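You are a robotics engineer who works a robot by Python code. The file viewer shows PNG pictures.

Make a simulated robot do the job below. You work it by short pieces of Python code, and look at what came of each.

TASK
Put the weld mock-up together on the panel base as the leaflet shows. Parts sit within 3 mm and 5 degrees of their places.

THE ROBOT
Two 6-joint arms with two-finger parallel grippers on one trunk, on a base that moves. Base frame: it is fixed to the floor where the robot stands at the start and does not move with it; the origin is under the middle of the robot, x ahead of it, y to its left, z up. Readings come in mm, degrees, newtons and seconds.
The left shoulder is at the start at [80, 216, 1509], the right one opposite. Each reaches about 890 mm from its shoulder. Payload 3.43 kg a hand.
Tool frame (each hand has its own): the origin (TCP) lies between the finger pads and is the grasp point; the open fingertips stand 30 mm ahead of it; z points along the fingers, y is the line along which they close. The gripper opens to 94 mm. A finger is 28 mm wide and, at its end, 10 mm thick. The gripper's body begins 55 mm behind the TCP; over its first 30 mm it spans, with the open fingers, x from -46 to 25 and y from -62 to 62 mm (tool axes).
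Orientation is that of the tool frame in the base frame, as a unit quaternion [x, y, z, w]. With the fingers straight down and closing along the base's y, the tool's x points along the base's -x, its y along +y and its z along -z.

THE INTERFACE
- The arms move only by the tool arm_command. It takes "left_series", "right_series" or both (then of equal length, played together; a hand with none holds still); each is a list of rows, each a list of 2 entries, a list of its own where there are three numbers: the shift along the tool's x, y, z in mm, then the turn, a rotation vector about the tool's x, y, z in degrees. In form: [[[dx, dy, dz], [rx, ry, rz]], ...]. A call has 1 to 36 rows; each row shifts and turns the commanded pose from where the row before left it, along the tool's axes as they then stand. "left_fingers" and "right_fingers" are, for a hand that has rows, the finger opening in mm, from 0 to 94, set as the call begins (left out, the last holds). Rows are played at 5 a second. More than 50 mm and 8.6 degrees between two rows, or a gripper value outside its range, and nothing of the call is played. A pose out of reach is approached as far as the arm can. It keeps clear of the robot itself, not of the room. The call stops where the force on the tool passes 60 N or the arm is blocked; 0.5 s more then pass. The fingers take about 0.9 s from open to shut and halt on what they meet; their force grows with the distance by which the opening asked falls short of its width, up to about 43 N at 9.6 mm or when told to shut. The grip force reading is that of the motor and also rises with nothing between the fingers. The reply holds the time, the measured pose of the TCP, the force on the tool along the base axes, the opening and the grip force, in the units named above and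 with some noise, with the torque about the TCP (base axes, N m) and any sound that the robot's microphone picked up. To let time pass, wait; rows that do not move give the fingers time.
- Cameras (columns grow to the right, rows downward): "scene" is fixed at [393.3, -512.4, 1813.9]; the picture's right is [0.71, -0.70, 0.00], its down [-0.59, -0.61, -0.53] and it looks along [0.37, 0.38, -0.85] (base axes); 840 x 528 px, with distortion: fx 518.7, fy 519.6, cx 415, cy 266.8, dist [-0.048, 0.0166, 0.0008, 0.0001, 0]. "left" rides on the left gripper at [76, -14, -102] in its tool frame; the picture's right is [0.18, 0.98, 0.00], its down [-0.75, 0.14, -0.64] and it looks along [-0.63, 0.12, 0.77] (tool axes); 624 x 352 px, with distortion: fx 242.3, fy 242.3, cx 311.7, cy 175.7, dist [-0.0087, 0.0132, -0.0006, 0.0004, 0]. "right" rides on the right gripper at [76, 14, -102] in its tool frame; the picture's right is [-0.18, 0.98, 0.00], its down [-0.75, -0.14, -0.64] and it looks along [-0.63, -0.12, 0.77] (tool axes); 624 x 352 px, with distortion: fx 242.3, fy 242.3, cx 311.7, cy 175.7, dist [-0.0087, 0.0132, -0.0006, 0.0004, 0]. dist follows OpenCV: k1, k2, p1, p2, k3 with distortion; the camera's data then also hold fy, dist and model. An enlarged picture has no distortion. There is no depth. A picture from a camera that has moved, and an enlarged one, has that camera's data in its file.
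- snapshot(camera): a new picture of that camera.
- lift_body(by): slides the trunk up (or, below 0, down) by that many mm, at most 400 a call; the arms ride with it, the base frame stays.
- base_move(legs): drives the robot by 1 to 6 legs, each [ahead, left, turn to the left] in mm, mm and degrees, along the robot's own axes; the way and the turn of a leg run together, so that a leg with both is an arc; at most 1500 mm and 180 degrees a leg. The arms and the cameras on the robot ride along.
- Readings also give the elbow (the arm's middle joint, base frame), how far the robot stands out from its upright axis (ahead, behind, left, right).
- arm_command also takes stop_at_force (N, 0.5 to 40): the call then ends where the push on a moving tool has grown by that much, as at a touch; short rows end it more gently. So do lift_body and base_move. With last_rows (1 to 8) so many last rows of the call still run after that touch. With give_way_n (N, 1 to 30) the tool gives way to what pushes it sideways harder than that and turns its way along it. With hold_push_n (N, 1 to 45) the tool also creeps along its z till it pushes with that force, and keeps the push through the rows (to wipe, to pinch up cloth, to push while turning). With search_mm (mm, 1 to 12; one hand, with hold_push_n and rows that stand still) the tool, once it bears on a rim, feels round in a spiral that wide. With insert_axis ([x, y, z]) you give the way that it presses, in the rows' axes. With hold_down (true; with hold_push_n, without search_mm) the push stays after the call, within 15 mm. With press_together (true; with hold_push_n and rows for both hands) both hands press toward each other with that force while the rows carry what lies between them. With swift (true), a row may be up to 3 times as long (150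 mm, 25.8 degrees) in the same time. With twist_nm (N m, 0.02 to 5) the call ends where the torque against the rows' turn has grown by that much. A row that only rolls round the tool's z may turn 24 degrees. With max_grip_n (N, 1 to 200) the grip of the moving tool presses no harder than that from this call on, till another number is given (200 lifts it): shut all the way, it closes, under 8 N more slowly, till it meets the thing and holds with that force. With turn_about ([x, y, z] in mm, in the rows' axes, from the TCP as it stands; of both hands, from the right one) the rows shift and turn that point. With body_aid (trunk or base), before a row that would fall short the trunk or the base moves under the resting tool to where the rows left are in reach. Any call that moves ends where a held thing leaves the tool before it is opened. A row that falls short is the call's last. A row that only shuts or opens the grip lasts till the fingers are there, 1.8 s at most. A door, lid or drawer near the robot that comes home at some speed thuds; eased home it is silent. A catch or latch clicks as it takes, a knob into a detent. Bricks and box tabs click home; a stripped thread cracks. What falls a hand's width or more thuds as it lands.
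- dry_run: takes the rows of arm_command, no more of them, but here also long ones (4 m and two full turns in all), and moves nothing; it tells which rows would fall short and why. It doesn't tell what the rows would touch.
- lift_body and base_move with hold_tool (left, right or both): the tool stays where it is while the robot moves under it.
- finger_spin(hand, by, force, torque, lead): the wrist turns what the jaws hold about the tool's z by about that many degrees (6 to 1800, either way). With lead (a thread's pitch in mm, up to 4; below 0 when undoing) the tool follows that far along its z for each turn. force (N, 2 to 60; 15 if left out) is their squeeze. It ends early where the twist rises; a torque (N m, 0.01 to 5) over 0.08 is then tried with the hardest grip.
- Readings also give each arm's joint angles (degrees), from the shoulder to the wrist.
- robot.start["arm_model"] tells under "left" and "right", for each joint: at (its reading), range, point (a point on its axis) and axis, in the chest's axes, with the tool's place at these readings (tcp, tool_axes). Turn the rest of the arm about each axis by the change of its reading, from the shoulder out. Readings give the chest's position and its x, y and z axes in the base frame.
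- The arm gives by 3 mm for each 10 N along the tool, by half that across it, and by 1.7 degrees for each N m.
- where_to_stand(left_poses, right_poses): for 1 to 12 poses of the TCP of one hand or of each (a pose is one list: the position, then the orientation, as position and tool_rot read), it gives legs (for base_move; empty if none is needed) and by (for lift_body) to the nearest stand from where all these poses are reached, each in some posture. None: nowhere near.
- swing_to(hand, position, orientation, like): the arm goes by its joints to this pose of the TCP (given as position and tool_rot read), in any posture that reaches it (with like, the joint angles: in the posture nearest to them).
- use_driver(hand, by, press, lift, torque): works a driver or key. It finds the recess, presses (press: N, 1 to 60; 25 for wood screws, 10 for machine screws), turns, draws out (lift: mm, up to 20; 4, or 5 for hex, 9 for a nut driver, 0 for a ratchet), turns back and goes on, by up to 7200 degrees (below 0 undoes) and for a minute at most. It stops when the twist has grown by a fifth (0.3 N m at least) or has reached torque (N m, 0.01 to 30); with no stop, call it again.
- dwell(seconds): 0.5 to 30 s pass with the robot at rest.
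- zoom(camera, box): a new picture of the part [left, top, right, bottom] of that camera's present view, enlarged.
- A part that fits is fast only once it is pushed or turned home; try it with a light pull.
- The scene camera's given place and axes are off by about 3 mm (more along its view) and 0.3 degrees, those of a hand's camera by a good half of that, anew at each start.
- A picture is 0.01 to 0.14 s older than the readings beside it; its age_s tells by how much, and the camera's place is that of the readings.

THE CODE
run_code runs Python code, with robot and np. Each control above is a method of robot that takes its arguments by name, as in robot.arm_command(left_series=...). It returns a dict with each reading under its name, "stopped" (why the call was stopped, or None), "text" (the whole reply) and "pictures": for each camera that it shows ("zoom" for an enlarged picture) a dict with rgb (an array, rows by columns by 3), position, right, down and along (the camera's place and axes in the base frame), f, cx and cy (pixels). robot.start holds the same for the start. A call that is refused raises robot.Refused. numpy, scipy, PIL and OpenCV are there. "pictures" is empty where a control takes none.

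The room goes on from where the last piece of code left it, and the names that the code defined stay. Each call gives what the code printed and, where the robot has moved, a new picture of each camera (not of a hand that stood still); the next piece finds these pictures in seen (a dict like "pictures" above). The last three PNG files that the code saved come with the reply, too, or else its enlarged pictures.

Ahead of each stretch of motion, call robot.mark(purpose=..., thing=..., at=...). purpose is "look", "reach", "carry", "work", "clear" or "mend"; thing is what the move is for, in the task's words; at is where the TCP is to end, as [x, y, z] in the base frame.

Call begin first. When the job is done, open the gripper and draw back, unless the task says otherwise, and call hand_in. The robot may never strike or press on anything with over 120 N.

Request:
begin()

```text
The code runs in /workdir/runs/start0.
time: 0.0
left_position: [531.2, 45.5, 1049.5]
left_tool_rot: [0.0, 1.0, 0.0, 0.001]
left_wrist_force: [0.6, -0.1, 0.5]
left_torque: [-0.01, -0.01, 0.0]
left_opening: 93.9
left_gripper_force: 0.1
left_joint angles: [-20.7, 21.7, 0.0, 87.6, 0.0, -109.3, 20.7]
left_elbow: [238.5, 156.8, 1186.0]
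right_position: [495.8, -401.3, 1074.5]
right_tool_rot: [0.0, 1.0, -0.001, 0.0]
right_wrist_force: [0.2, -0.2, 0.4]
right_torque: [-0.01, -0.02, -0.02]
right_opening: 94.1
right_gripper_force: 0.0
right_joint angles: [24.0, 18.9, 0.0, 96.5, 0.0, -115.2, -24.0]
right_elbow: [218.1, -277.4, 1176.8]
trunk travel left (down, up): [-840.0, 0.0]
robot x, y, heading: [-1.3, 1.8, 0.1]
stands out: [579.0, 332.0, 306.0, 463.0]
chest position: [1.0, -0.4, 1508.7]
chest axes: [[1.0, 0.0, -0.0002], [0.0, 1.0, 0.0001], [0.0002, -0.0001, 1.0]]
at 0 s; pictures: scene, right, left
```

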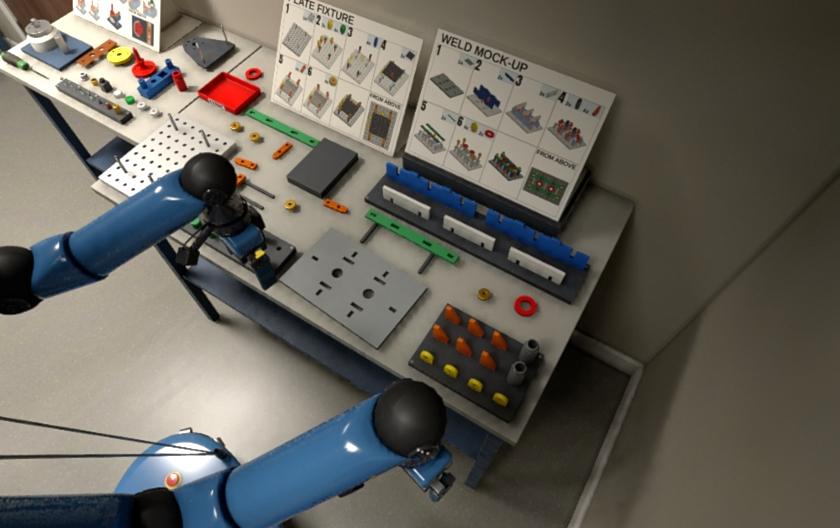

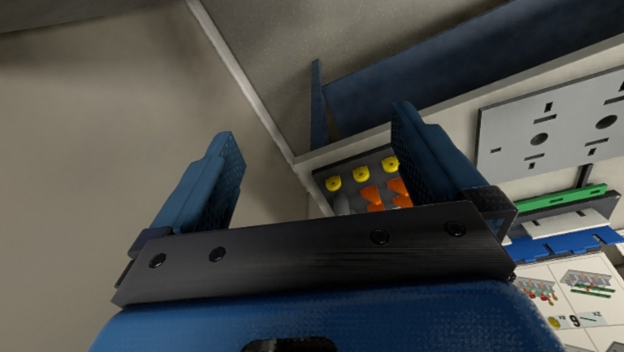

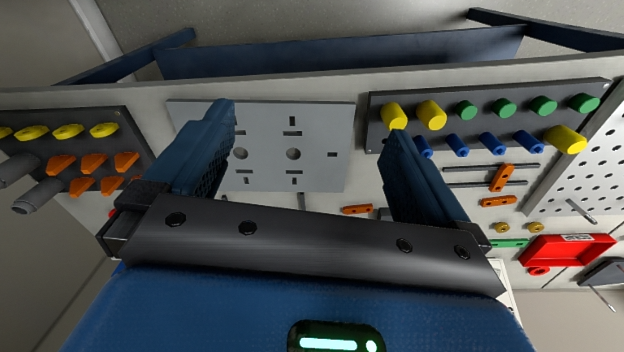

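```python
from PIL import Image
import cv2
print(robot.start.keys())
def sv(p,name):
    Image.fromarray(p['rgb']).save(name)
r=robot.zoom(camera='scene',box=[400,20,625,230])
z=r['pictures']['zoom']
print({k:v for k,v in z.items() if k!='rgb'}, z['rgb'].shape)
sv(z,'leaf.png')
r=robot.zoom(camera='scene',box=[270,150,610,430])
sv(r['pictures']['zoom'],'parts.png')
print(robot.start['arm_model'])
print({k:v for k,v in robot.start['pictures']['scene'].items() if k!='rgb'})
```

```text
dict_keys(['stopped', 'text', 'time', 'left_position', 'left_tool_rot', 'left_wrist_force', 'left_torque', 'left_opening', 'left_gripper_force', 'left_joint angles', 'left_elbow', 'right_position', 'right_tool_rot', 'right_wrist_force', 'right_torque', 'right_opening', 'right_gripper_force', 'right_joint angles', 'right_elbow', 'trunk travel left (down, up)', 'robot x, y, heading', 'stands out', 'chest position', 'chest axes', 'pictures', 'arm_model'])
{'position': array([ 393.3, -512.4, 1813.9]), 'right': array([ 0.7144, -0.6997,  0.    ]), 'down': array([-0.5937, -0.6062, -0.5291]), 'along': array([ 0.3702,  0.378 , -0.8485]), 'f': 1273.6, 'cx': 176.2, 'cy': 616.0, 'age_s': 0.045} (526, 840, 3)
{'left': {'at': [-20.66, 21.72, 0.0, 87.55, 0.0, -109.27, 20.66], 'range': [[-107.0, 107.0], [-66.0, 124.0], [0.0, 0.0], [2.0, 147.0], [-164.0, 164.0], [-115.0, 115.0], [-172.0, 172.0]], 'point': [[79.6, 215.8, 102.1], [79.6, 215.7, 0.2], [117.3, 201.5, -100.8], [237.4, 156.2, -322.7], [338.6, 118.1, -324.1], [529.3, 46.2, -252.8], [529.3, 46.2, -322.8]], 'axis': [[-0.0002, 0.0001, 1.0], [-0.3529, -0.9357, 0.0], [0.0, 0.0, 0.0], [-0.3529, -0.9357, 0.0], [-0.8831, 0.3331, -0.3303], [-0.3529, -0.9357, 0.0], [-0.0003, 0.0001, 1.0]], 'slides': [False, False, False, False, False, False, False], 'tcp': [529.4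, 46.1, -457.8], 'tool_axes': [[-1.0, 0.0, -0.0003], [0.0, 1.0, -0.0001], [0.0003, -0.0001, -1.0]]}, 'right': {'at': [24.02, 18.88, 0.0, 96.46, -0.02, -115.17, -24.0], 'range': [[-107.0, 107.0], [-66.0, 124.0], [0.0, 0.0], [2.0, 147.0], [-164.0, 164.0], [-115.0, 115.0], [-172.0, 172.0]], 'point': [[79.6, -215.5, 102.1], [79.6, -215.5, 0.2], [111.8, -229.8, -102.6], [218.8, -277.5, -330.7], [317.2, -321.4, -320.6], [495.4, -400.8, -228.1], [495.6, -400.9, -298.1]], 'axis': [[0.0002, -0.0001, -1.0], [-0.4071, -0.9134, 0.0], [0.0, 0.0, 0.0], [-0.4071, -0.9134, 0.0], [0.8254, -0.3679, 0.4282], [-0.4072, -0.9133, 0.0003], [0.0029, -0.0016, -1.0]], 'slides': [False, False, False, False, False, False, False], 'tcp': [496.0, -401.2, -433.1], 'tool_axes': [[-1.0, 0.0006, -0.0029], [0.0006, 1.0, -0.0016], [0.0029, -0.0016, -1.0]]}}
{'position': array([ 393.3, -512.4, 1813.9]), 'right': array([ 0.7144, -0.6997,  0.    ]), 'down': array([-0.5937, -0.6062, -0.5291]), 'along': array([ 0.3702,  0.378 , -0.8485]), 'f': 518.7, 'cx': 415.0, 'cy': 266.8, 'fy': 519.6, 'dist': array([-0.048 ,  0.0166,  0.0008,  0.0001,  0.    ]), 'model': 'radial', 'age_s': 0.045}
at 0 s; pictures: leaf.png, parts.png
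```

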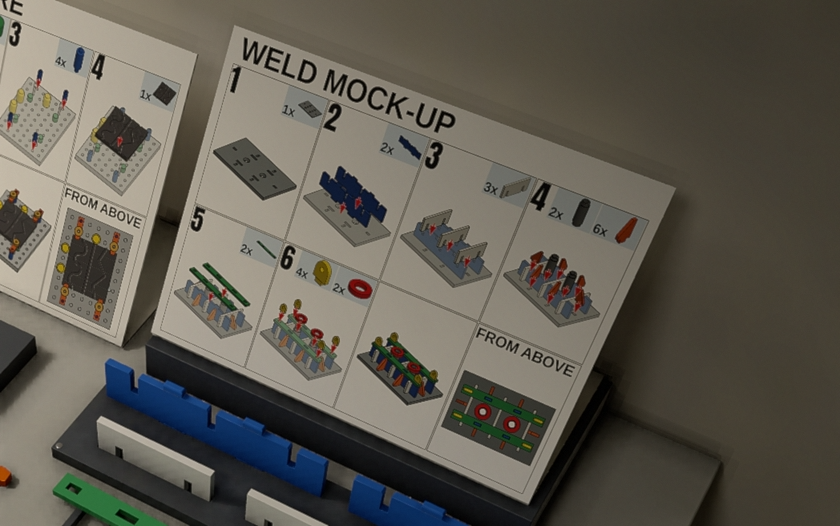

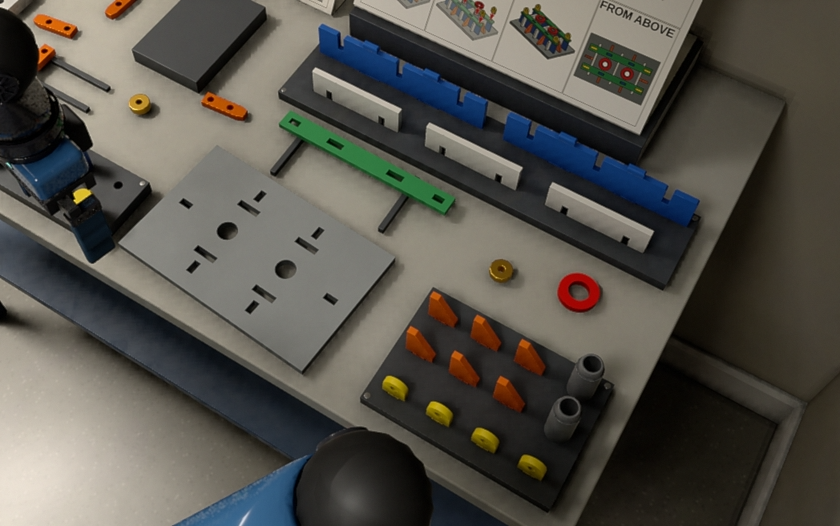

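```python
def zoomimg(cam,box):
    r=robot.zoom(camera=cam,box=box)
    return r['pictures']['zoom']
def enh(a,g=0.7):
    a=a.astype(float); a=a/ max(1,np.percentile(a,99.5)); return (np.clip(a,0,1)**g*255).astype(np.uint8)
sv(dict(rgb=enh(zoomimg('scene',[420,40,560,128])['rgb'])),'a.png')
sv(dict(rgb=enh(zoomimg('scene',[490,70,630,158])['rgb'])),'b.png')
sv(dict(rgb=enh(zoomimg('scene',[400,95,540,183])['rgb'])),'c.png')
```

```text
at 0 s; pictures: a.png, b.png, c.png
```

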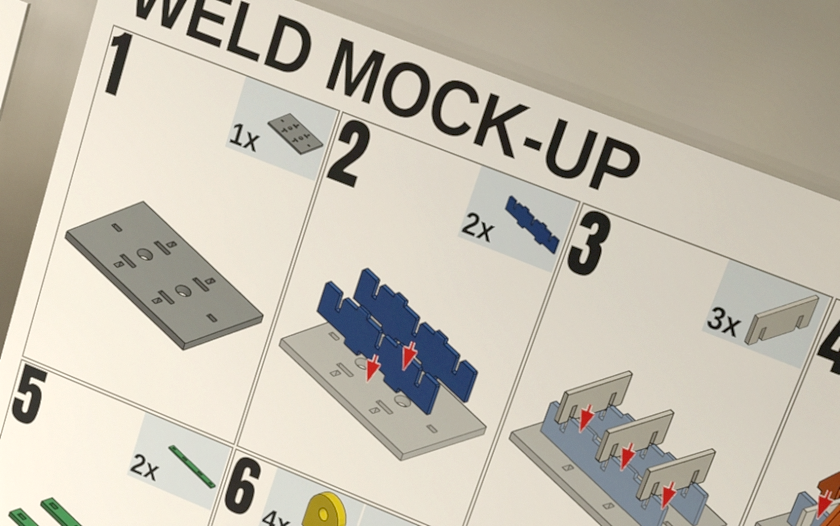

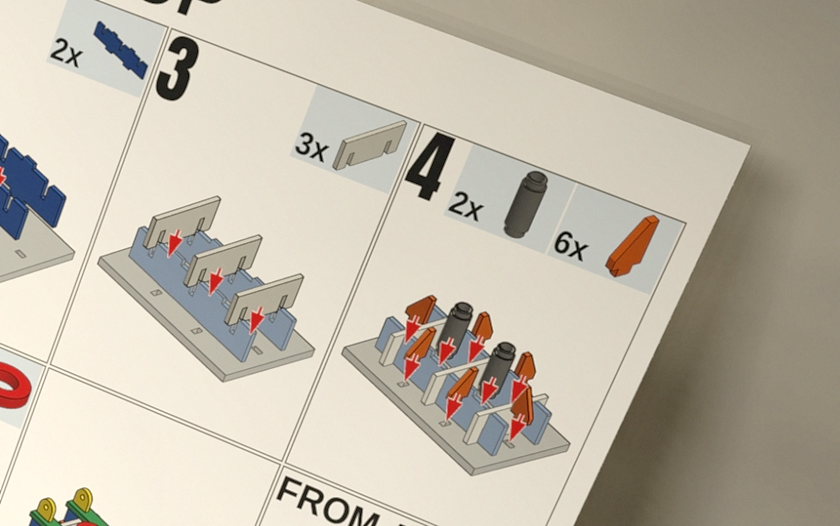

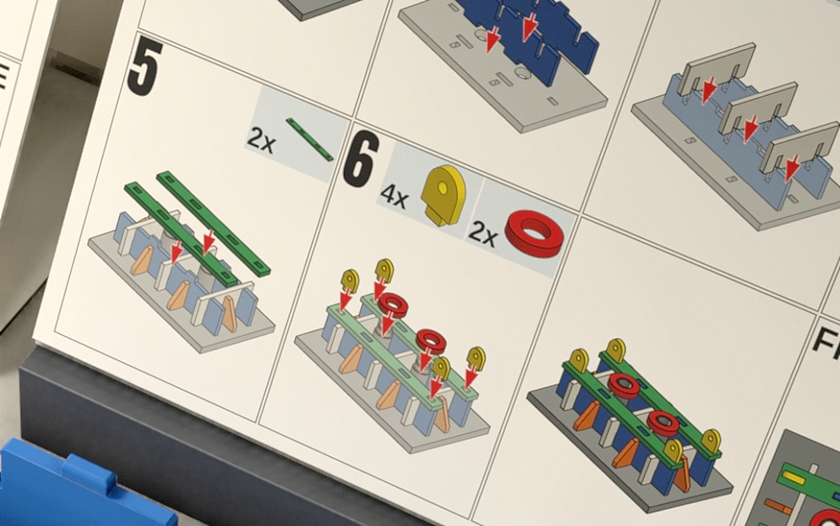

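```python
sv(dict(rgb=enh(zoomimg('scene',[470,130,610,218])['rgb'])),'a.png')
sv(dict(rgb=enh(zoomimg('scene',[355,150,495,238])['rgb'])),'b.png')
sv(dict(rgb=enh(zoomimg('scene',[460,200,600,288])['rgb'])),'c.png')
```

```text
at 0 s; pictures: a.png, b.png, c.png
```

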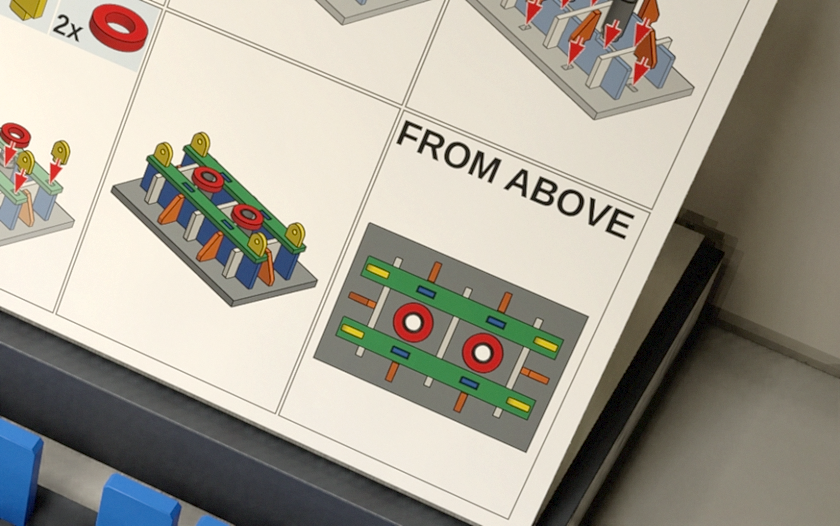

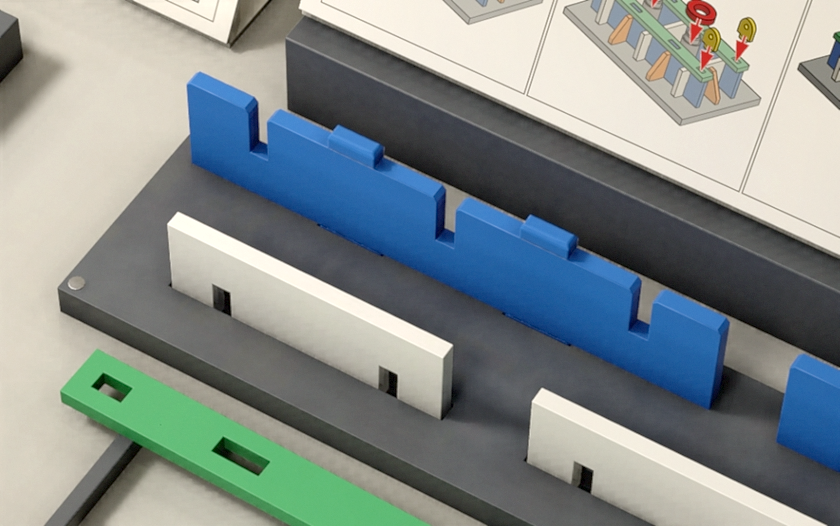

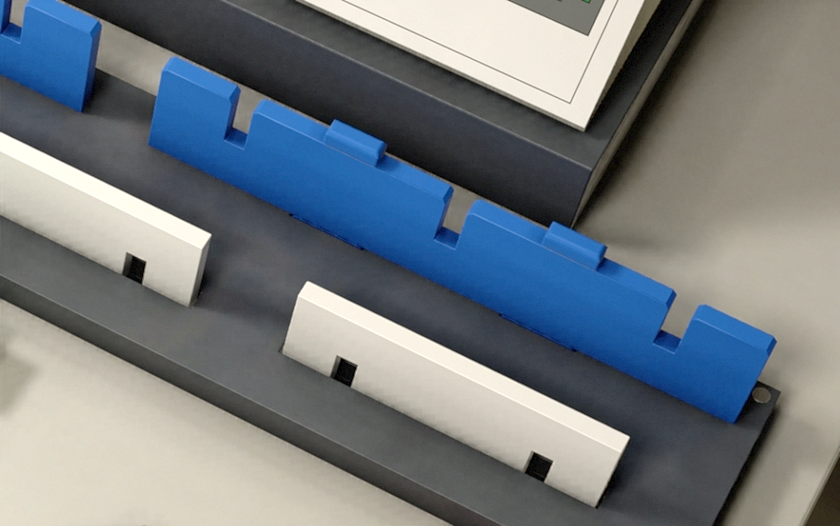

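```python
sv(dict(rgb=enh(zoomimg('scene',[190,50,370,163])['rgb'])),'a.png')
sv(dict(rgb=enh(zoomimg('scene',[400,285,580,430])['rgb'])),'b.png')
sv(dict(rgb=enh(zoomimg('scene',[270,215,470,350])['rgb'])),'c.png')
```

```text
at 0 s; pictures: a.png, b.png, c.png
```

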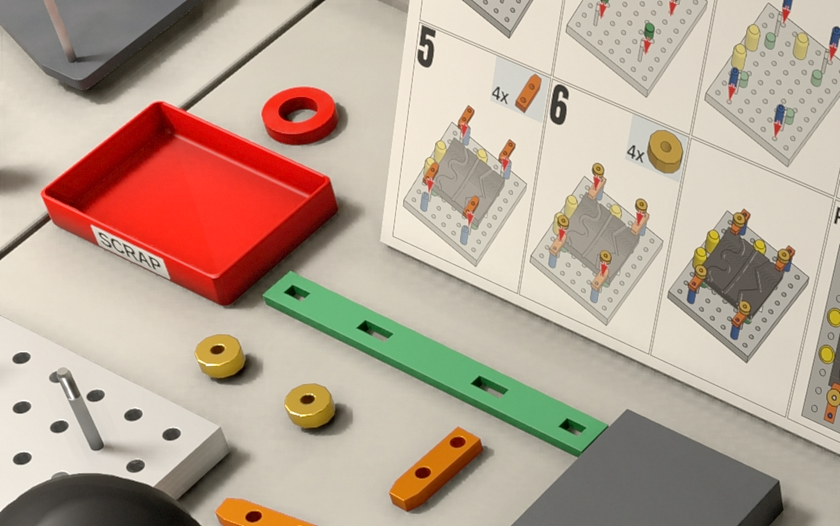

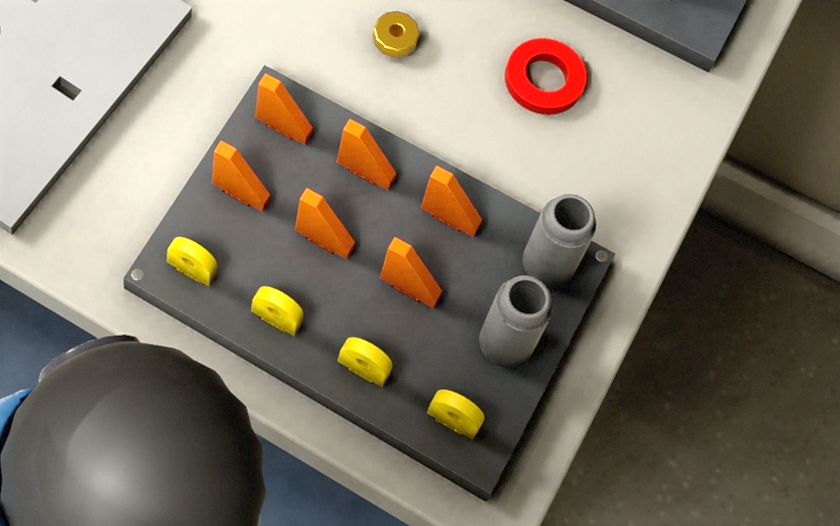

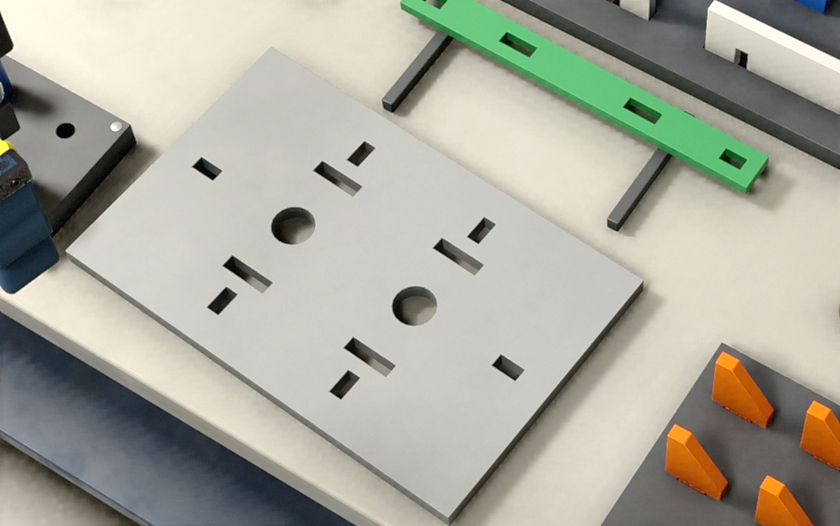

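```python
from scipy.spatial.transform import Rotation as Rot
import pickle
def camR(p): 
    R=np.array([p['right'],p['down'],p['along']],float)
    U,S,Vt=np.linalg.svd(R); return U@Vt
def ray(p,uv):
    uv=np.array(uv,float).reshape(-1,2)
    K=np.array([[p['f'],0,p['cx']],[0,p.get('fy',p['f']),p['cy']],[0,0,1]])
    if 'dist' in p:
        n=cv2.undistortPoints(uv.reshape(-1,1,2),K,np.array(p['dist'])).reshape(-1,2)
    else:
        n=(uv-[p['cx'],p['cy']])/[K[0,0],K[1,1]]
    d=np.c_[n,np.ones(len(n))]@camR(p)
    return d/np.linalg.norm(d,axis=1)[:,None]
def bp(p,uv,z):
    d=ray(p,uv); o=np.array(p['position'],float)
    t=(z-o[2])/d[:,2]
    r=o+d*t[:,None]
    return r[0] if np.ndim(uv)==1 else r
def proj(p,X):
    X=np.array(X,float); one=X.ndim==1; X=X.reshape(-1,3)
    c=(X-np.array(p['position']))@camR(p).T
    K=np.array([[p['f'],0,p['cx']],[0,p.get('fy',p['f']),p['cy']],[0,0,1]])
    uv,_=cv2.projectPoints(c,np.zeros(3),np.zeros(3),K,np.array(p.get('dist',np.zeros(5)),float))
    uv=uv.reshape(-1,2)
    return uv[0] if one else uv
def tri(obs):
    A=np.zeros((3,3));b=np.zeros(3)
    for p,uv in obs:
        d=ray(p,uv)[0];o=np.array(p['position'],float)
        M=np.eye(3)-np.outer(d,d);A+=M;b+=M@o
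    X=np.linalg.solve(A,b)
    res=[np.linalg.norm(np.cross(X-np.array(p['position']),ray(p,uv)[0])) for p,uv in obs]
    return X,np.round(res,2)
np.set_printoptions(precision=2,suppress=True,linewidth=160)
ZL=zoomimg('left',[150,80,370,204]); sv(dict(rgb=enh(ZL['rgb'])),'a.png')
ZR=zoomimg('right',[450,60,624,200]); sv(dict(rgb=enh(ZR['rgb'])),'b.png')
ZS=zoomimg('scene',[275,222,435,350]); sv(dict(rgb=enh(ZS['rgb'])),'c.png')
for z in (ZL,ZR,ZS): print({k:v for k,v in z.items() if k!='rgb'}, z['rgb'].shape)
```

```text
{'position': array([ 454.1,   31.4, 1152. ]), 'right': array([-0.18,  0.98,  0.  ]), 'down': array([0.75, 0.14, 0.64]), 'along': array([ 0.63,  0.12, -0.77]), 'f': 683.1, 'cx': 458.1, 'cy': 269.9, 'age_s': 0.046} (350, 624, 3)
{'position': array([ 420.2, -386.4, 1179. ]), 'right': array([ 0.19,  0.98, -0.  ]), 'down': array([ 0.75, -0.14,  0.64]), 'along': array([ 0.63, -0.12, -0.77]), 'f': 606.1, 'cx': -173.3, 'cy': 289.1, 'age_s': 0.024} (350, 624, 3)
{'position': array([ 393.3, -512.4, 1813.9]), 'right': array([ 0.71, -0.7 ,  0.  ]), 'down': array([-0.59, -0.61, -0.53]), 'along': array([ 0.37,  0.38, -0.85]), 'f': 2125.2, 'cx': 667.1, 'cy': 184.2, 'age_s': 0.045} (526, 840, 3)
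at 0 s; pictures: a.png, b.png, c.png
```

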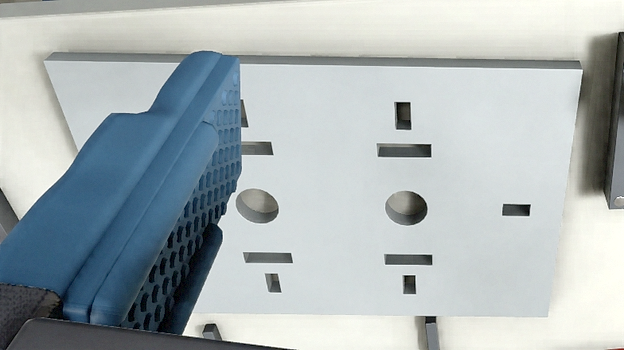

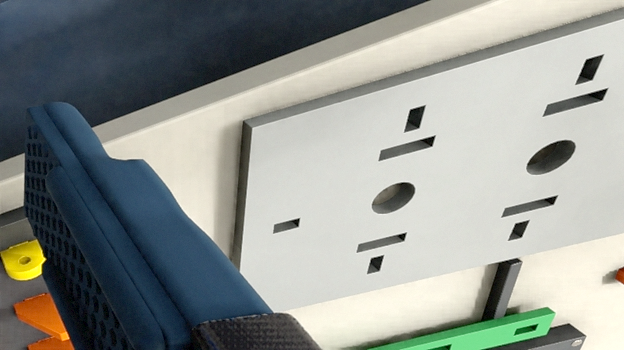

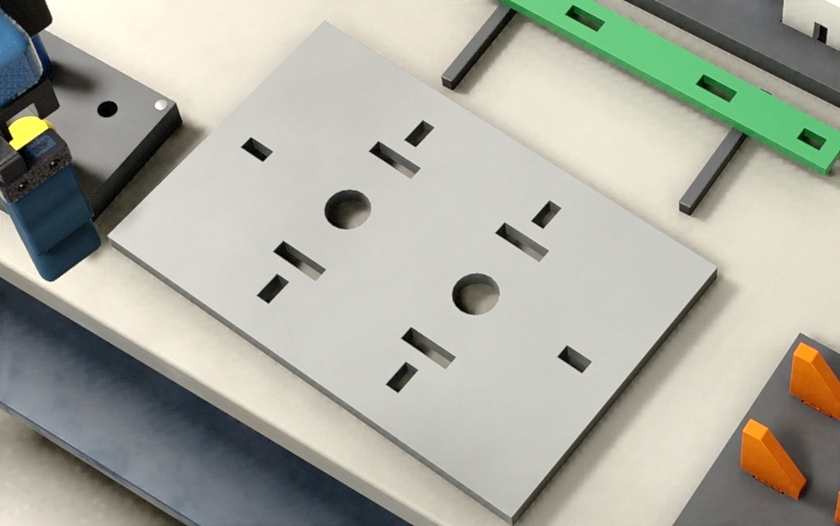

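```python
pts={'holeL':[(ZL,(406,208)),(ZR,(551,157)),(ZS,(347.5,209.5))],
'holeR':[(ZL,(257,205.5)),(ZR,(393,198)),(ZS,(475.5,294))],
'endL':[(ZL,(516,210)),(ZS,(257,149.5))],
'endR':[(ZR,(286.5,226)),(ZS,(574.5,359))],
'cNL':[(ZL,(582,69)),(ZS,(108,236))],
'cNR':[(ZL,(44,61)),(ZR,(251,127)),(ZS,(512,517))],
'cFL':[(ZL,(548,317)),(ZS,(325,21))],
'gNL':[(ZL,(403,115.5)),(ZR,(590,69)),(ZS,(273,289))],
'gFL':[(ZL,(409,284.5)),(ZR,(519,230)),(ZS,(419.5,133.5))],
'gFR':[(ZL,(273,283)),(ZR,(375.5,264.5)),(ZS,(546,214))],
}
for k,o in pts.items():
    print(k,*tri(o))
```

```text
holeL [691.63  43.39 817.73] [2.76 3.14 0.95]
holeR [707.31 -44.39 816.13] [2.89 3.49 1.17]
endL [681.15 109.87 813.62] [0.57 0.57]
endR [ 714.71 -115.31  826.15] [0.03 0.03]
cNL [587.52 121.87 815.2 ] [0.37 0.37]
cNR [ 635.85 -152.26  813.83] [1.72 2.61 1.47]
cFL [766.23 153.59 811.32] [0.61 0.61]
gNL [631.27  33.39 817.84] [2.36 2.93 1.43]
gFL [752.43  53.69 817.27] [3.14 3.33 0.84]
gFR [768.09 -34.2  816.25] [3.04 3.52 0.98]
at 0 s; pictures: none, as the robot has not moved
```

```python
S0=robot.start
def toolT(r,h):
    return np.array(r[h+'_position'],float), Rot.from_quat(r[h+'_tool_rot']).as_matrix()
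for h in ('left','right'):
    p=S0['pictures'][h]; t,R=toolT(S0,h)
    print(h, R.T@(p['position']-t)); print(np.array2string(camR(p)@R,precision=4))
    r=robot.snapshot(camera=h); print(r.keys()); p=r['pictures'][h]; print(p['position'], np.array2string(np.array([p['right'],p['down'],p['along']]),precision=5))
def tiles(cam,x0,y0,x1,y1,w=140,h=88,ov=10):
    T=[]
    y=y0
    while True:
        x=x0
        while True:
            T.append(zoomimg(cam,[x,y,x+w,y+h]))
            if x+w>=x1: break
            x+=w-ov
        if y+h>=y1: break
        y+=h-ov
    return T
T0=tiles('scene',90,30,620,440)
print(len(T0), T0[0]['f'],T0[0]['rgb'].shape)
def ortho(T,c,z,size,res,ang=0):
    # picture: up = +x' (ahead), right = -y'
    W,H=int(size[0]/res),int(size[1]/res)
    u,v=np.meshgrid((np.arange(W)-W/2)*res,(np.arange(H)-H/2)*res)
    a=np.radians(ang); ex=np.array([np.cos(a),np.sin(a)]); ey=np.array([-np.sin(a),np.cos(a)])
    X=np.stack([c[0]-v*ex[0]-u*ey[0],c[1]-v*ex[1]-u*ey[1],np.full_like(u,z)],-1).reshape(-1,3)
    out=np.zeros((H,W,3),np.float32); ws=np.zeros((H,W),np.float32)
    for p in T:
        cc=(X-p['position'])@camR(p).T
        if 'dist' in p: uv=proj(p,X)
        else: uv=cc[:,:2]/cc[:,2:]*p['f']+[p['cx'],p['cy']]
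        uv=uv.reshape(H,W,2).astype(np.float32)
        h,w=p['rgb'].shape[:2]
        wt=np.clip(np.minimum(np.minimum(uv[...,0],w-1-uv[...,0]),np.minimum(uv[...,1],h-1-uv[...,1])),0,30)*(cc[:,2].reshape(H,W)>0)
        if wt.max()==0: continue
        out+=cv2.remap(p['rgb'],uv[...,0],uv[...,1],cv2.INTER_LINEAR)*wt[...,None]; ws+=wt
    return (out/np.maximum(ws,1e-6)[...,None]).astype(np.uint8)
o=ortho(T0,(850,150),806,(1500,800),1.0,0)
o=enh(o)
for x in range(500,1250,100):
    v=int(400-(x-850)); cv2.line(o,(0,v),(1500,v),(0,255,255),1); cv2.putText(o,str(x),(2,v-2),0,0.5,(0,255,255))
for y in range(-500,900,100):
    u=int(750-(y-150)); cv2.line(o,(u,0),(u,800),(0,255,255),1); cv2.putText(o,str(y),(u+2,795),0,0.5,(0,255,255))
Image.fromarray(o).save('a.png')
```

```text
left [  76.89  -14.1  -102.65]
[[ 0.183   0.9831 -0.0016]
 [-0.7544  0.1394 -0.6414]
 [-0.6304  0.1186  0.7672]]
dict_keys(['stopped', 'text', 'taken', 'pictures'])
[ 454.1   31.4 1152. ] [[-0.183   0.9831  0.0012]
 [ 0.7531  0.1394  0.6429]
 [ 0.6319  0.1186 -0.7659]]
right [  75.6    14.69 -104.53]
[[-0.1863  0.9825 -0.0014]
 [-0.7521 -0.1435 -0.6432]
 [-0.6322 -0.1188  0.7657]]
dict_keys(['stopped', 'text', 'taken', 'pictures'])
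[ 420.2 -386.4 1179. ] [[ 0.1863  0.9825 -0.0006]
 [ 0.7521 -0.1422  0.6435]
 [ 0.6322 -0.1203 -0.7654]]
24 2949.3 (526, 840, 3)
at 0 s; pictures: a.png
```

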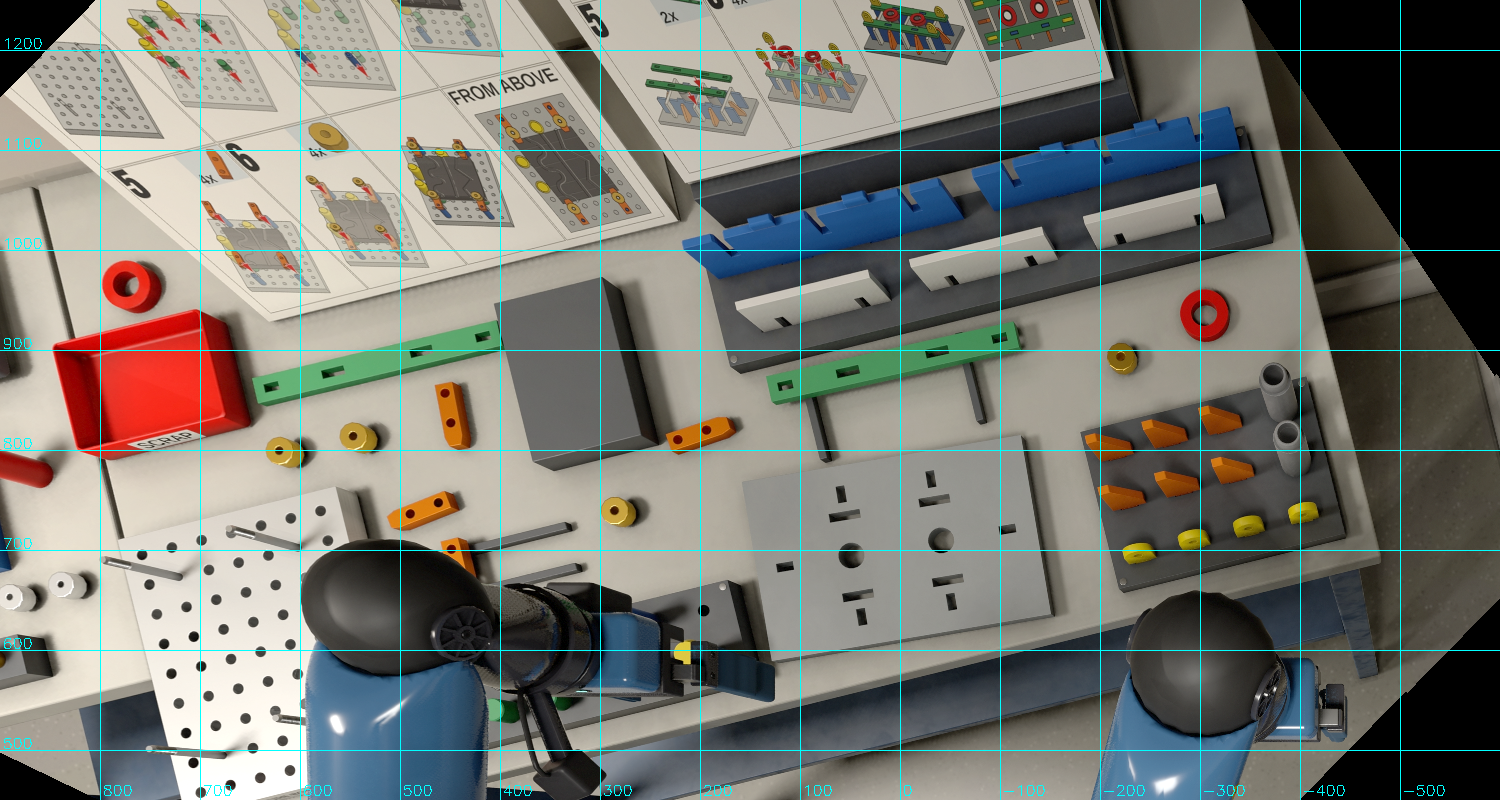

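```python
SC=S0['pictures']['scene']
z=zoomimg('scene',[0,260,420,528]); sv(dict(rgb=enh(z['rgb'])),'a.png')
z2=zoomimg('scene',[0,0,280,176]); sv(dict(rgb=enh(z2['rgb'])),'b.png')
for zz in (0,100,200,300):
    print(zz,[bp(SC,uv,zz)[:2] for uv in [(116,492),(140,447),(185,431),(222,445),(238,465),(221,453)]])
def Rdown(yaw):
    # tool down; yaw=0: tool x=-X, y=+Y
    return Rot.from_euler('z',yaw,degrees=True).as_matrix()@np.diag([-1.,1,-1])
def pose(p,R): return [float(v) for v in p]+[float(v) for v in Rot.from_matrix(R).as_quat()]
print(robot.where_to_stand(right_poses=[pose([1070,-200,860],Rdown(12.5+90)),pose([700,0,860],Rdown(10+90))])['text'])
print(robot.where_to_stand(left_poses=[pose([1010,60,860],Rdown(12.5-90)),pose([700,0,860],Rdown(10-90))])['text'])
```

```text
0 [array([-130.77,  362.12]), array([  0.45, 436.98]), array([142.86, 375.86]), array([209.94, 245.55]), array([211.98, 152.44]), array([192.47, 225.46])]
100 [array([-101.88,  313.91]), array([ 22.11, 384.64]), array([156.67, 326.89]), array([220.05, 203.76]), array([221.97, 115.79]), array([203.54, 184.78])]
200 [array([-72.99, 265.7 ]), array([ 43.77, 332.3 ]), array([170.48, 277.92]), array([230.16, 161.98]), array([231.97,  79.13]), array([214.61, 144.1 ])]
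300 [array([-44.09, 217.49]), array([ 65.43, 279.96]), array([184.28, 228.95]), array([240.27, 120.19]), array([241.97,  42.48]), array([225.68, 103.42])]
legs: [[450.0, -75.0, 0.0], [0.0, 0.0, 30.0]]
by: -100.0
legs: [[375.0, -75.0, 0.0], [0.0, 0.0, -30.0]]
by: -200.0
at 0 s; pictures: scene, a.png, b.png
```

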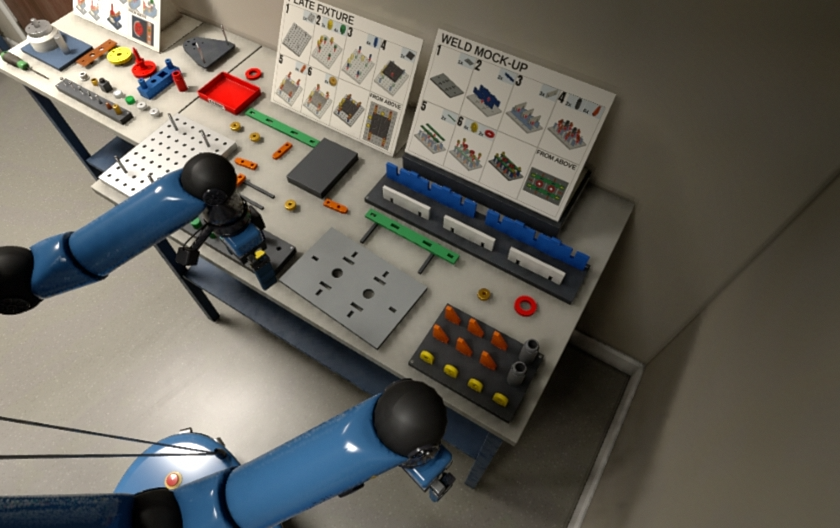

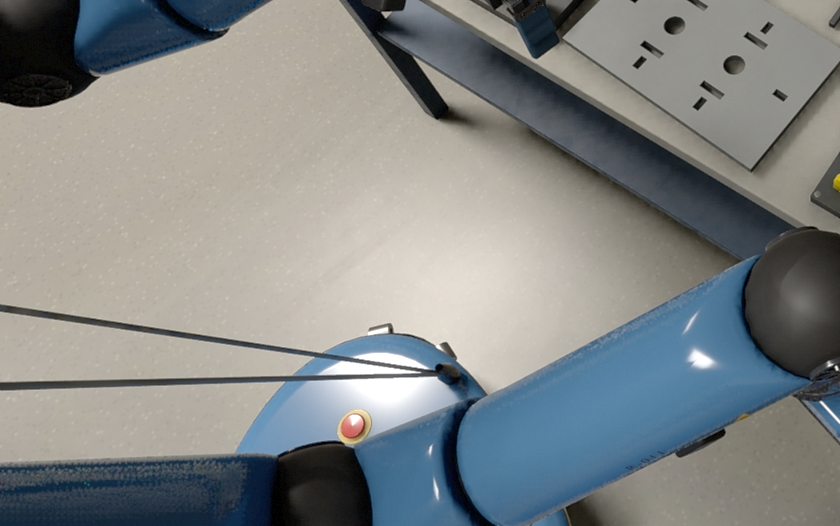

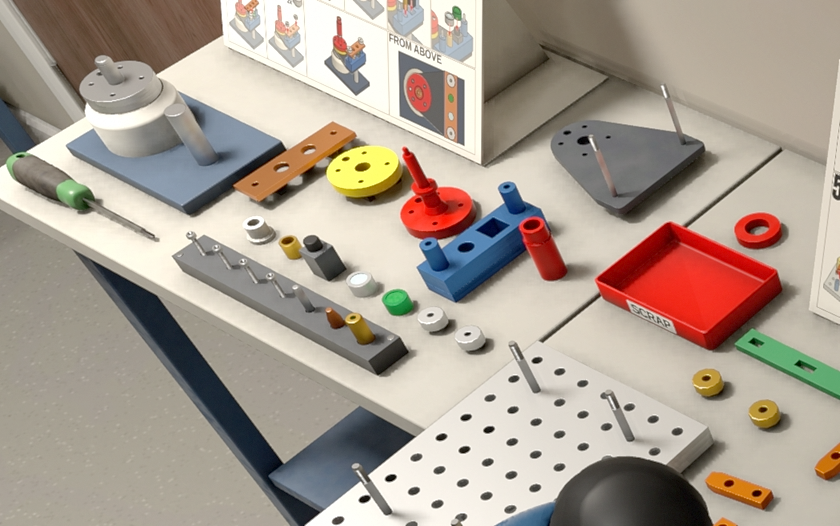

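```python
def grid_img(o,res,step=10,lab=20):
    o=o.copy(); H,W=o.shape[:2]
    for k in range(-60,61):
        u=int(round(W/2-k*step/res)); v=int(round(H/2-k*step/res))
        if 0<=u<W:
            cv2.line(o,(u,H-1),(u,H-10),(255,0,255),1); cv2.line(o,(u,0),(u,10),(255,0,255),1)
            if (k*step)%lab==0: cv2.putText(o,str(k*step),(u-10,H-14),0,0.4,(255,0,255))
        if 0<=v<H:
            cv2.line(o,(0,v),(10,v),(255,0,255),1); cv2.line(o,(W-10,v),(W,v),(255,0,255),1)
            if (k*step)%lab==0: cv2.putText(o,str(k*step),(12,v+4),0,0.4,(255,0,255))
    return o
c=(bp(ZS,(347.5,209.5),815)+bp(ZS,(475.5,294),815))/2
d=bp(ZS,(257,149.5),815)-bp(ZS,(574.5,359),815)
ang=np.degrees(np.arctan2(-d[0],d[1])); print(c,ang,np.linalg.norm(d))
o=ortho(T0,c,815,(300,200),0.2,ang)
Image.fromarray(grid_img(enh(o),0.2)).save('a.png')
print([bp(SC,uv,0) for uv in [(218,320),(470,487)]])
```

```text
[699.6   -0.61 815.  ] 9.568772253427378 223.44599636894
[array([465.24, 659.11,   0.  ]), array([ 719.16, -437.51,    0.  ])]
at 0 s; pictures: a.png
```

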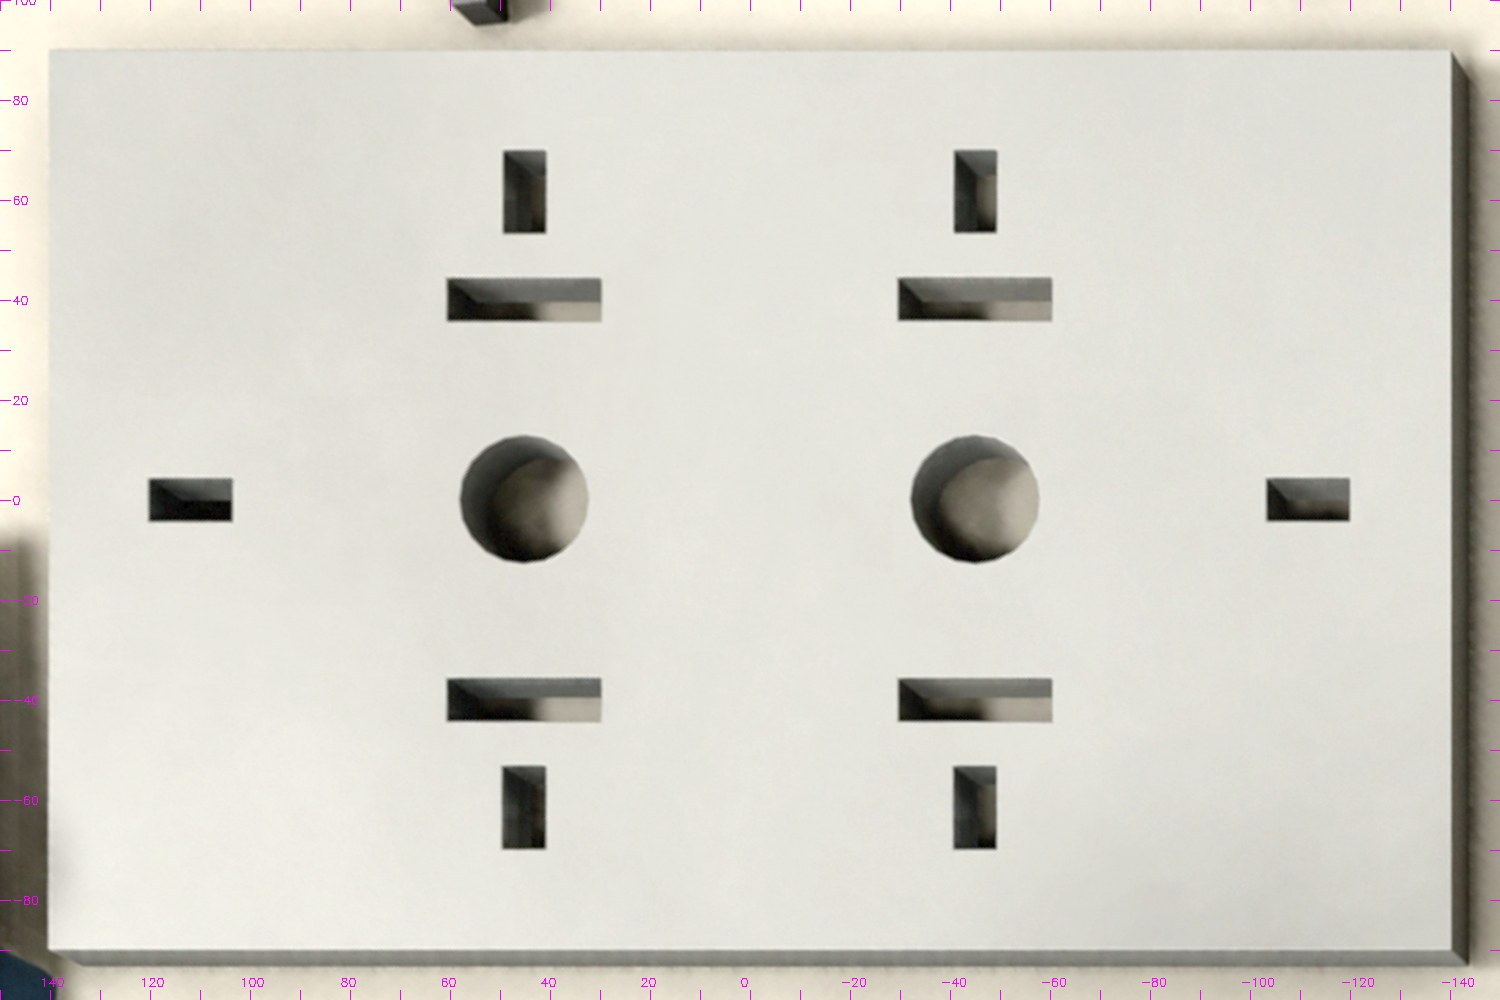

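```python
def rect(T,O,eu,ev,size,res):
    # picture right = eu, picture up = ev, O at the middle
    O=np.array(O,float);eu=np.array(eu,float);ev=np.array(ev,float)
    W,H=int(round(size[0]/res)),int(round(size[1]/res))
    u,v=np.meshgrid((np.arange(W)-W/2)*res,(np.arange(H)-H/2)*res)
    X=(O+u[...,None]*eu-v[...,None]*ev).reshape(-1,3)
    out=np.zeros((H,W,3),np.float32); ws=np.zeros((H,W),np.float32)
    for p in T:
        cc=(X-p['position'])@camR(p).T
        if 'dist' in p: uv=proj(p,X)
        else: uv=cc[:,:2]/cc[:,2:]*p['f']+[p['cx'],p['cy']]
        uv=uv.reshape(H,W,2).astype(np.float32)
        h,w=p['rgb'].shape[:2]
        wt=np.clip(np.minimum(np.minimum(uv[...,0],w-1-uv[...,0]),np.minimum(uv[...,1],h-1-uv[...,1])),0,30)*(cc[:,2].reshape(H,W)>0)
        if wt.max()==0: continue
        out+=cv2.remap(p['rgb'],uv[...,0],uv[...,1],cv2.INTER_LINEAR)*wt[...,None]; ws+=wt
    return (out/np.maximum(ws,1e-6)[...,None]).astype(np.uint8)
def axes(a):
    a=np.radians(a); return np.array([np.cos(a),np.sin(a),0]),np.array([-np.sin(a),np.cos(a),0])
EZ=np.array([0,0,1.])
def save(o,name): Image.fromarray(o).save(name)
Zb=zoomimg('scene',[355,150,495,238])
b=bp(Zb,(60,312),805); print(b)
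for zz in (815,817,820,825): print(zz,bp(Zb,(58,288),zz))
Zc=zoomimg('scene',[400,285,580,430])
b=bp(Zc,(124,289),805); print(b)
for zz in (815,817,820,825): print(zz,bp(Zc,(123,279),zz))
o=ortho(T0,(985,-90),820,(600,240),0.4,13); save(grid_img(enh(o),0.4),'a.png')
o=ortho(T0,(770,-310),820,(280,220),0.2,13); save(grid_img(enh(o),0.2),'b.png')
```

```text
[876.53 160.1  805.  ]
815 [879.6  163.58 815.  ]
817 [878.63 162.22 817.  ]
820 [877.17 160.19 820.  ]
825 [874.73 156.81 825.  ]
[ 657.43 -223.42  805.  ]
815 [ 658.55 -221.6   815.  ]
817 [ 658.02 -222.18  817.  ]
820 [ 657.23 -223.05  820.  ]
825 [ 655.9  -224.51  825.  ]
at 0 s; pictures: a.png, b.png
```

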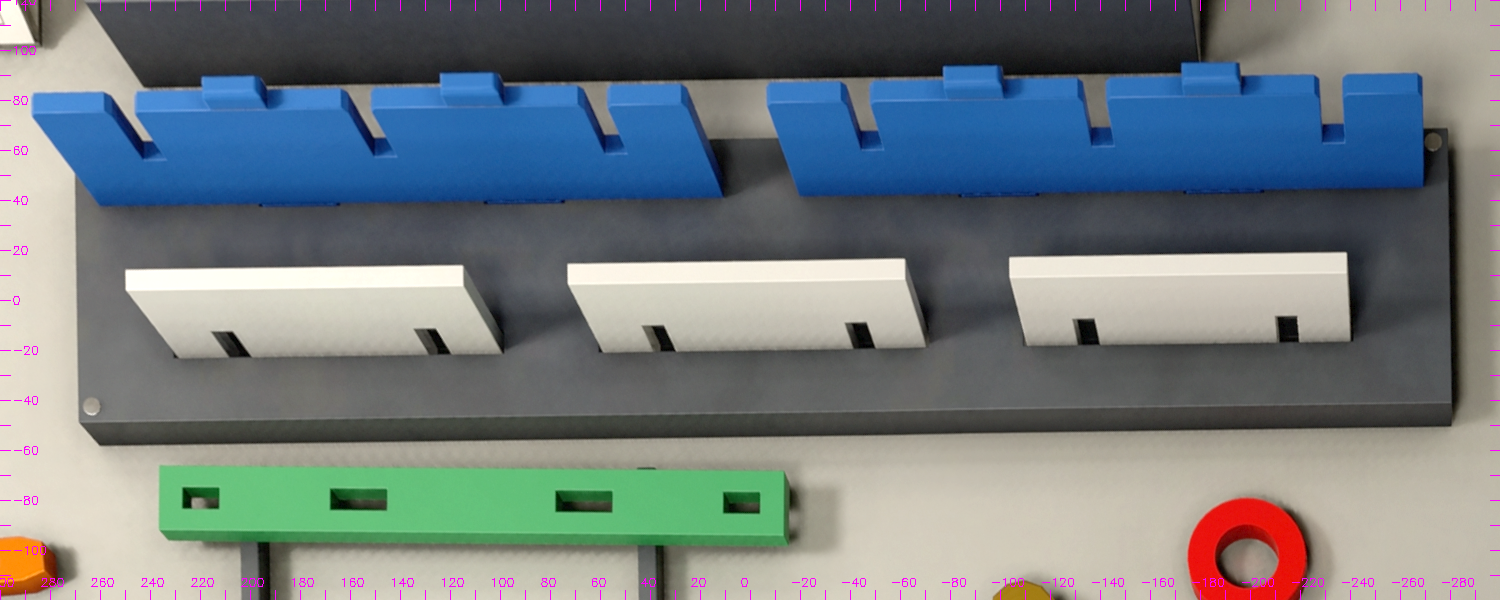

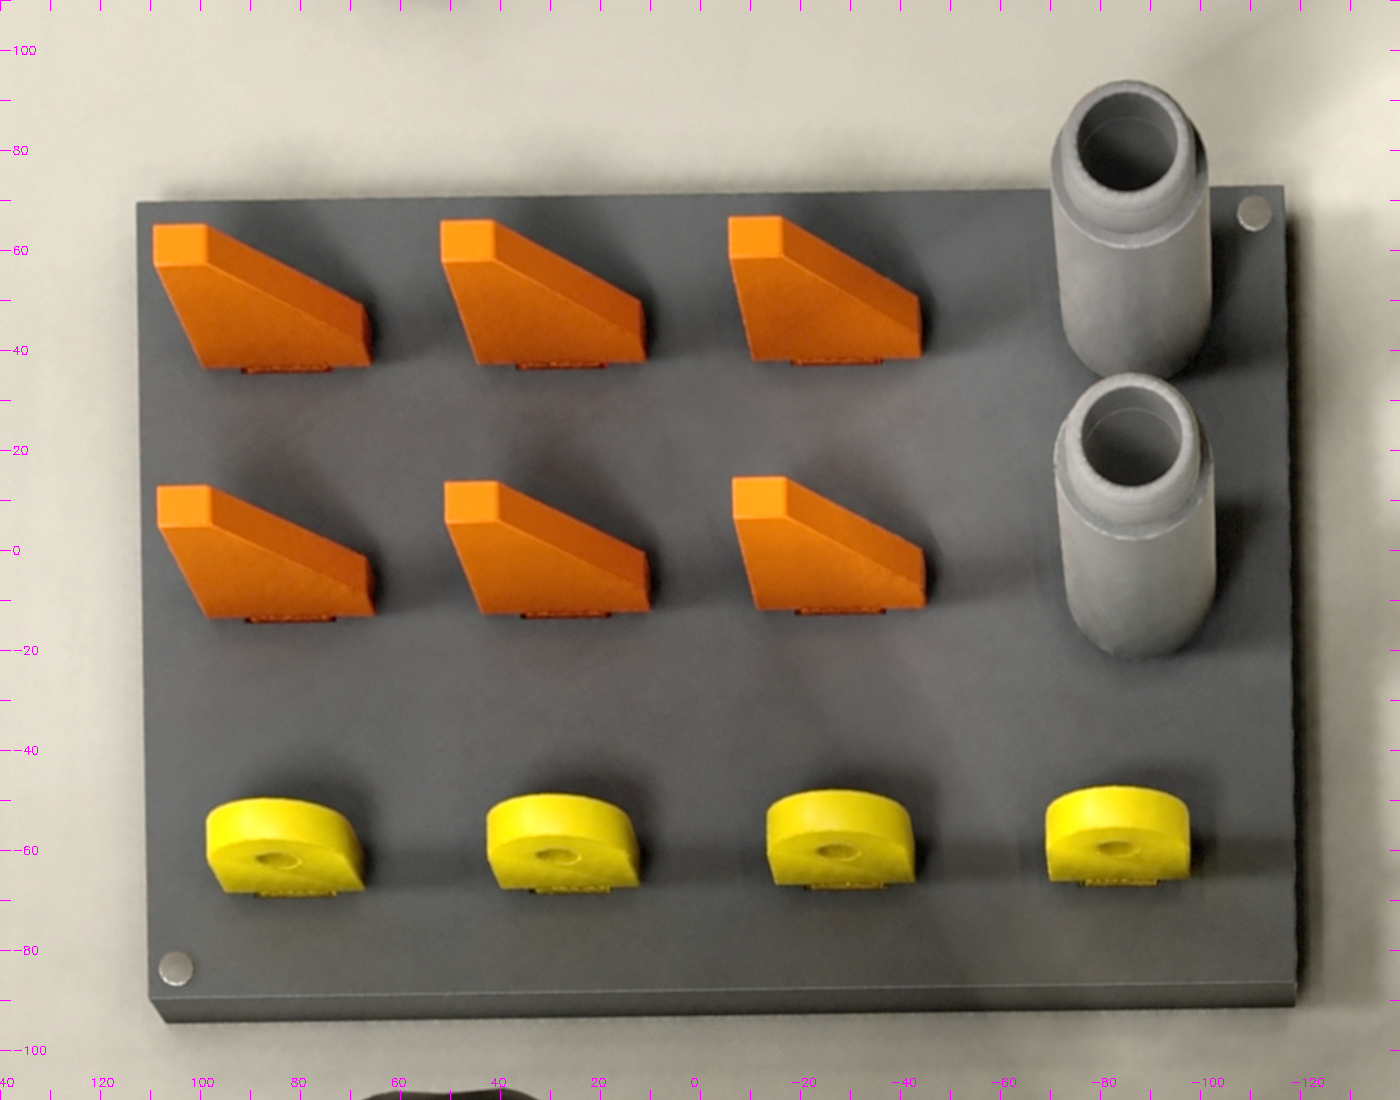

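```python
ex,ey=axes(13)
def P1(u,v): return np.array([985,-90,820.])+ex*(300-v)*0.4+ey*(750-u)*0.4
def P2(u,v): return np.array([770,-310,820.])+ex*(550-v)*0.2+ey*(700-u)*0.2
d=P1(101,206)-P1(1423,186); a1=np.degrees(np.arctan2(-d[0],d[1])); print(a1)
d=P2(149,997)-P2(1296,982); a2=np.degrees(np.arctan2(-d[0],d[1])); print(a2)
rx,ry=axes(a1)
webF=[(P1(101,206)+P1(724,196.5))/2,(P1(800,195)+P1(1423,186))/2]
ribF=[(P1(178,358)+P1(504,353))/2,(P1(603,352)+P1(928,347))/2,(P1(1026,346)+P1(1351,341))/2]
print(webF,ribF)
o1=grid_img(enh(rect(T0,webF[1]+EZ*20,-ry,EZ,(280,90),0.2)),0.2)
o2=grid_img(enh(rect(T0,ribF[2]+EZ*20,-ry,EZ,(280,90),0.2)),0.2)
save(np.vstack([o1,o2]),'a.png')
o1=grid_img(enh(rect(T0,P2(463,612)+EZ*20,-ry,EZ,(200,70),0.15)),0.15)
o2=grid_img(enh(rect(T0,P2(570,887)+EZ*20,-ry,EZ,(200,70),0.15)),0.15)
save(np.vstack([o1,o2]),'b.png')
```

```text
13.866738410523244
13.749248215441659
[array([993.12,  50.43, 820.  ]), array([1060.21, -221.04,  820.  ])] [array([926.57,  64.41, 820.  ]), array([ 967.1, -100.5,  820. ]), array([1007.5 , -264.82,  820.  ])]
at 0 s; pictures: a.png, b.png
```

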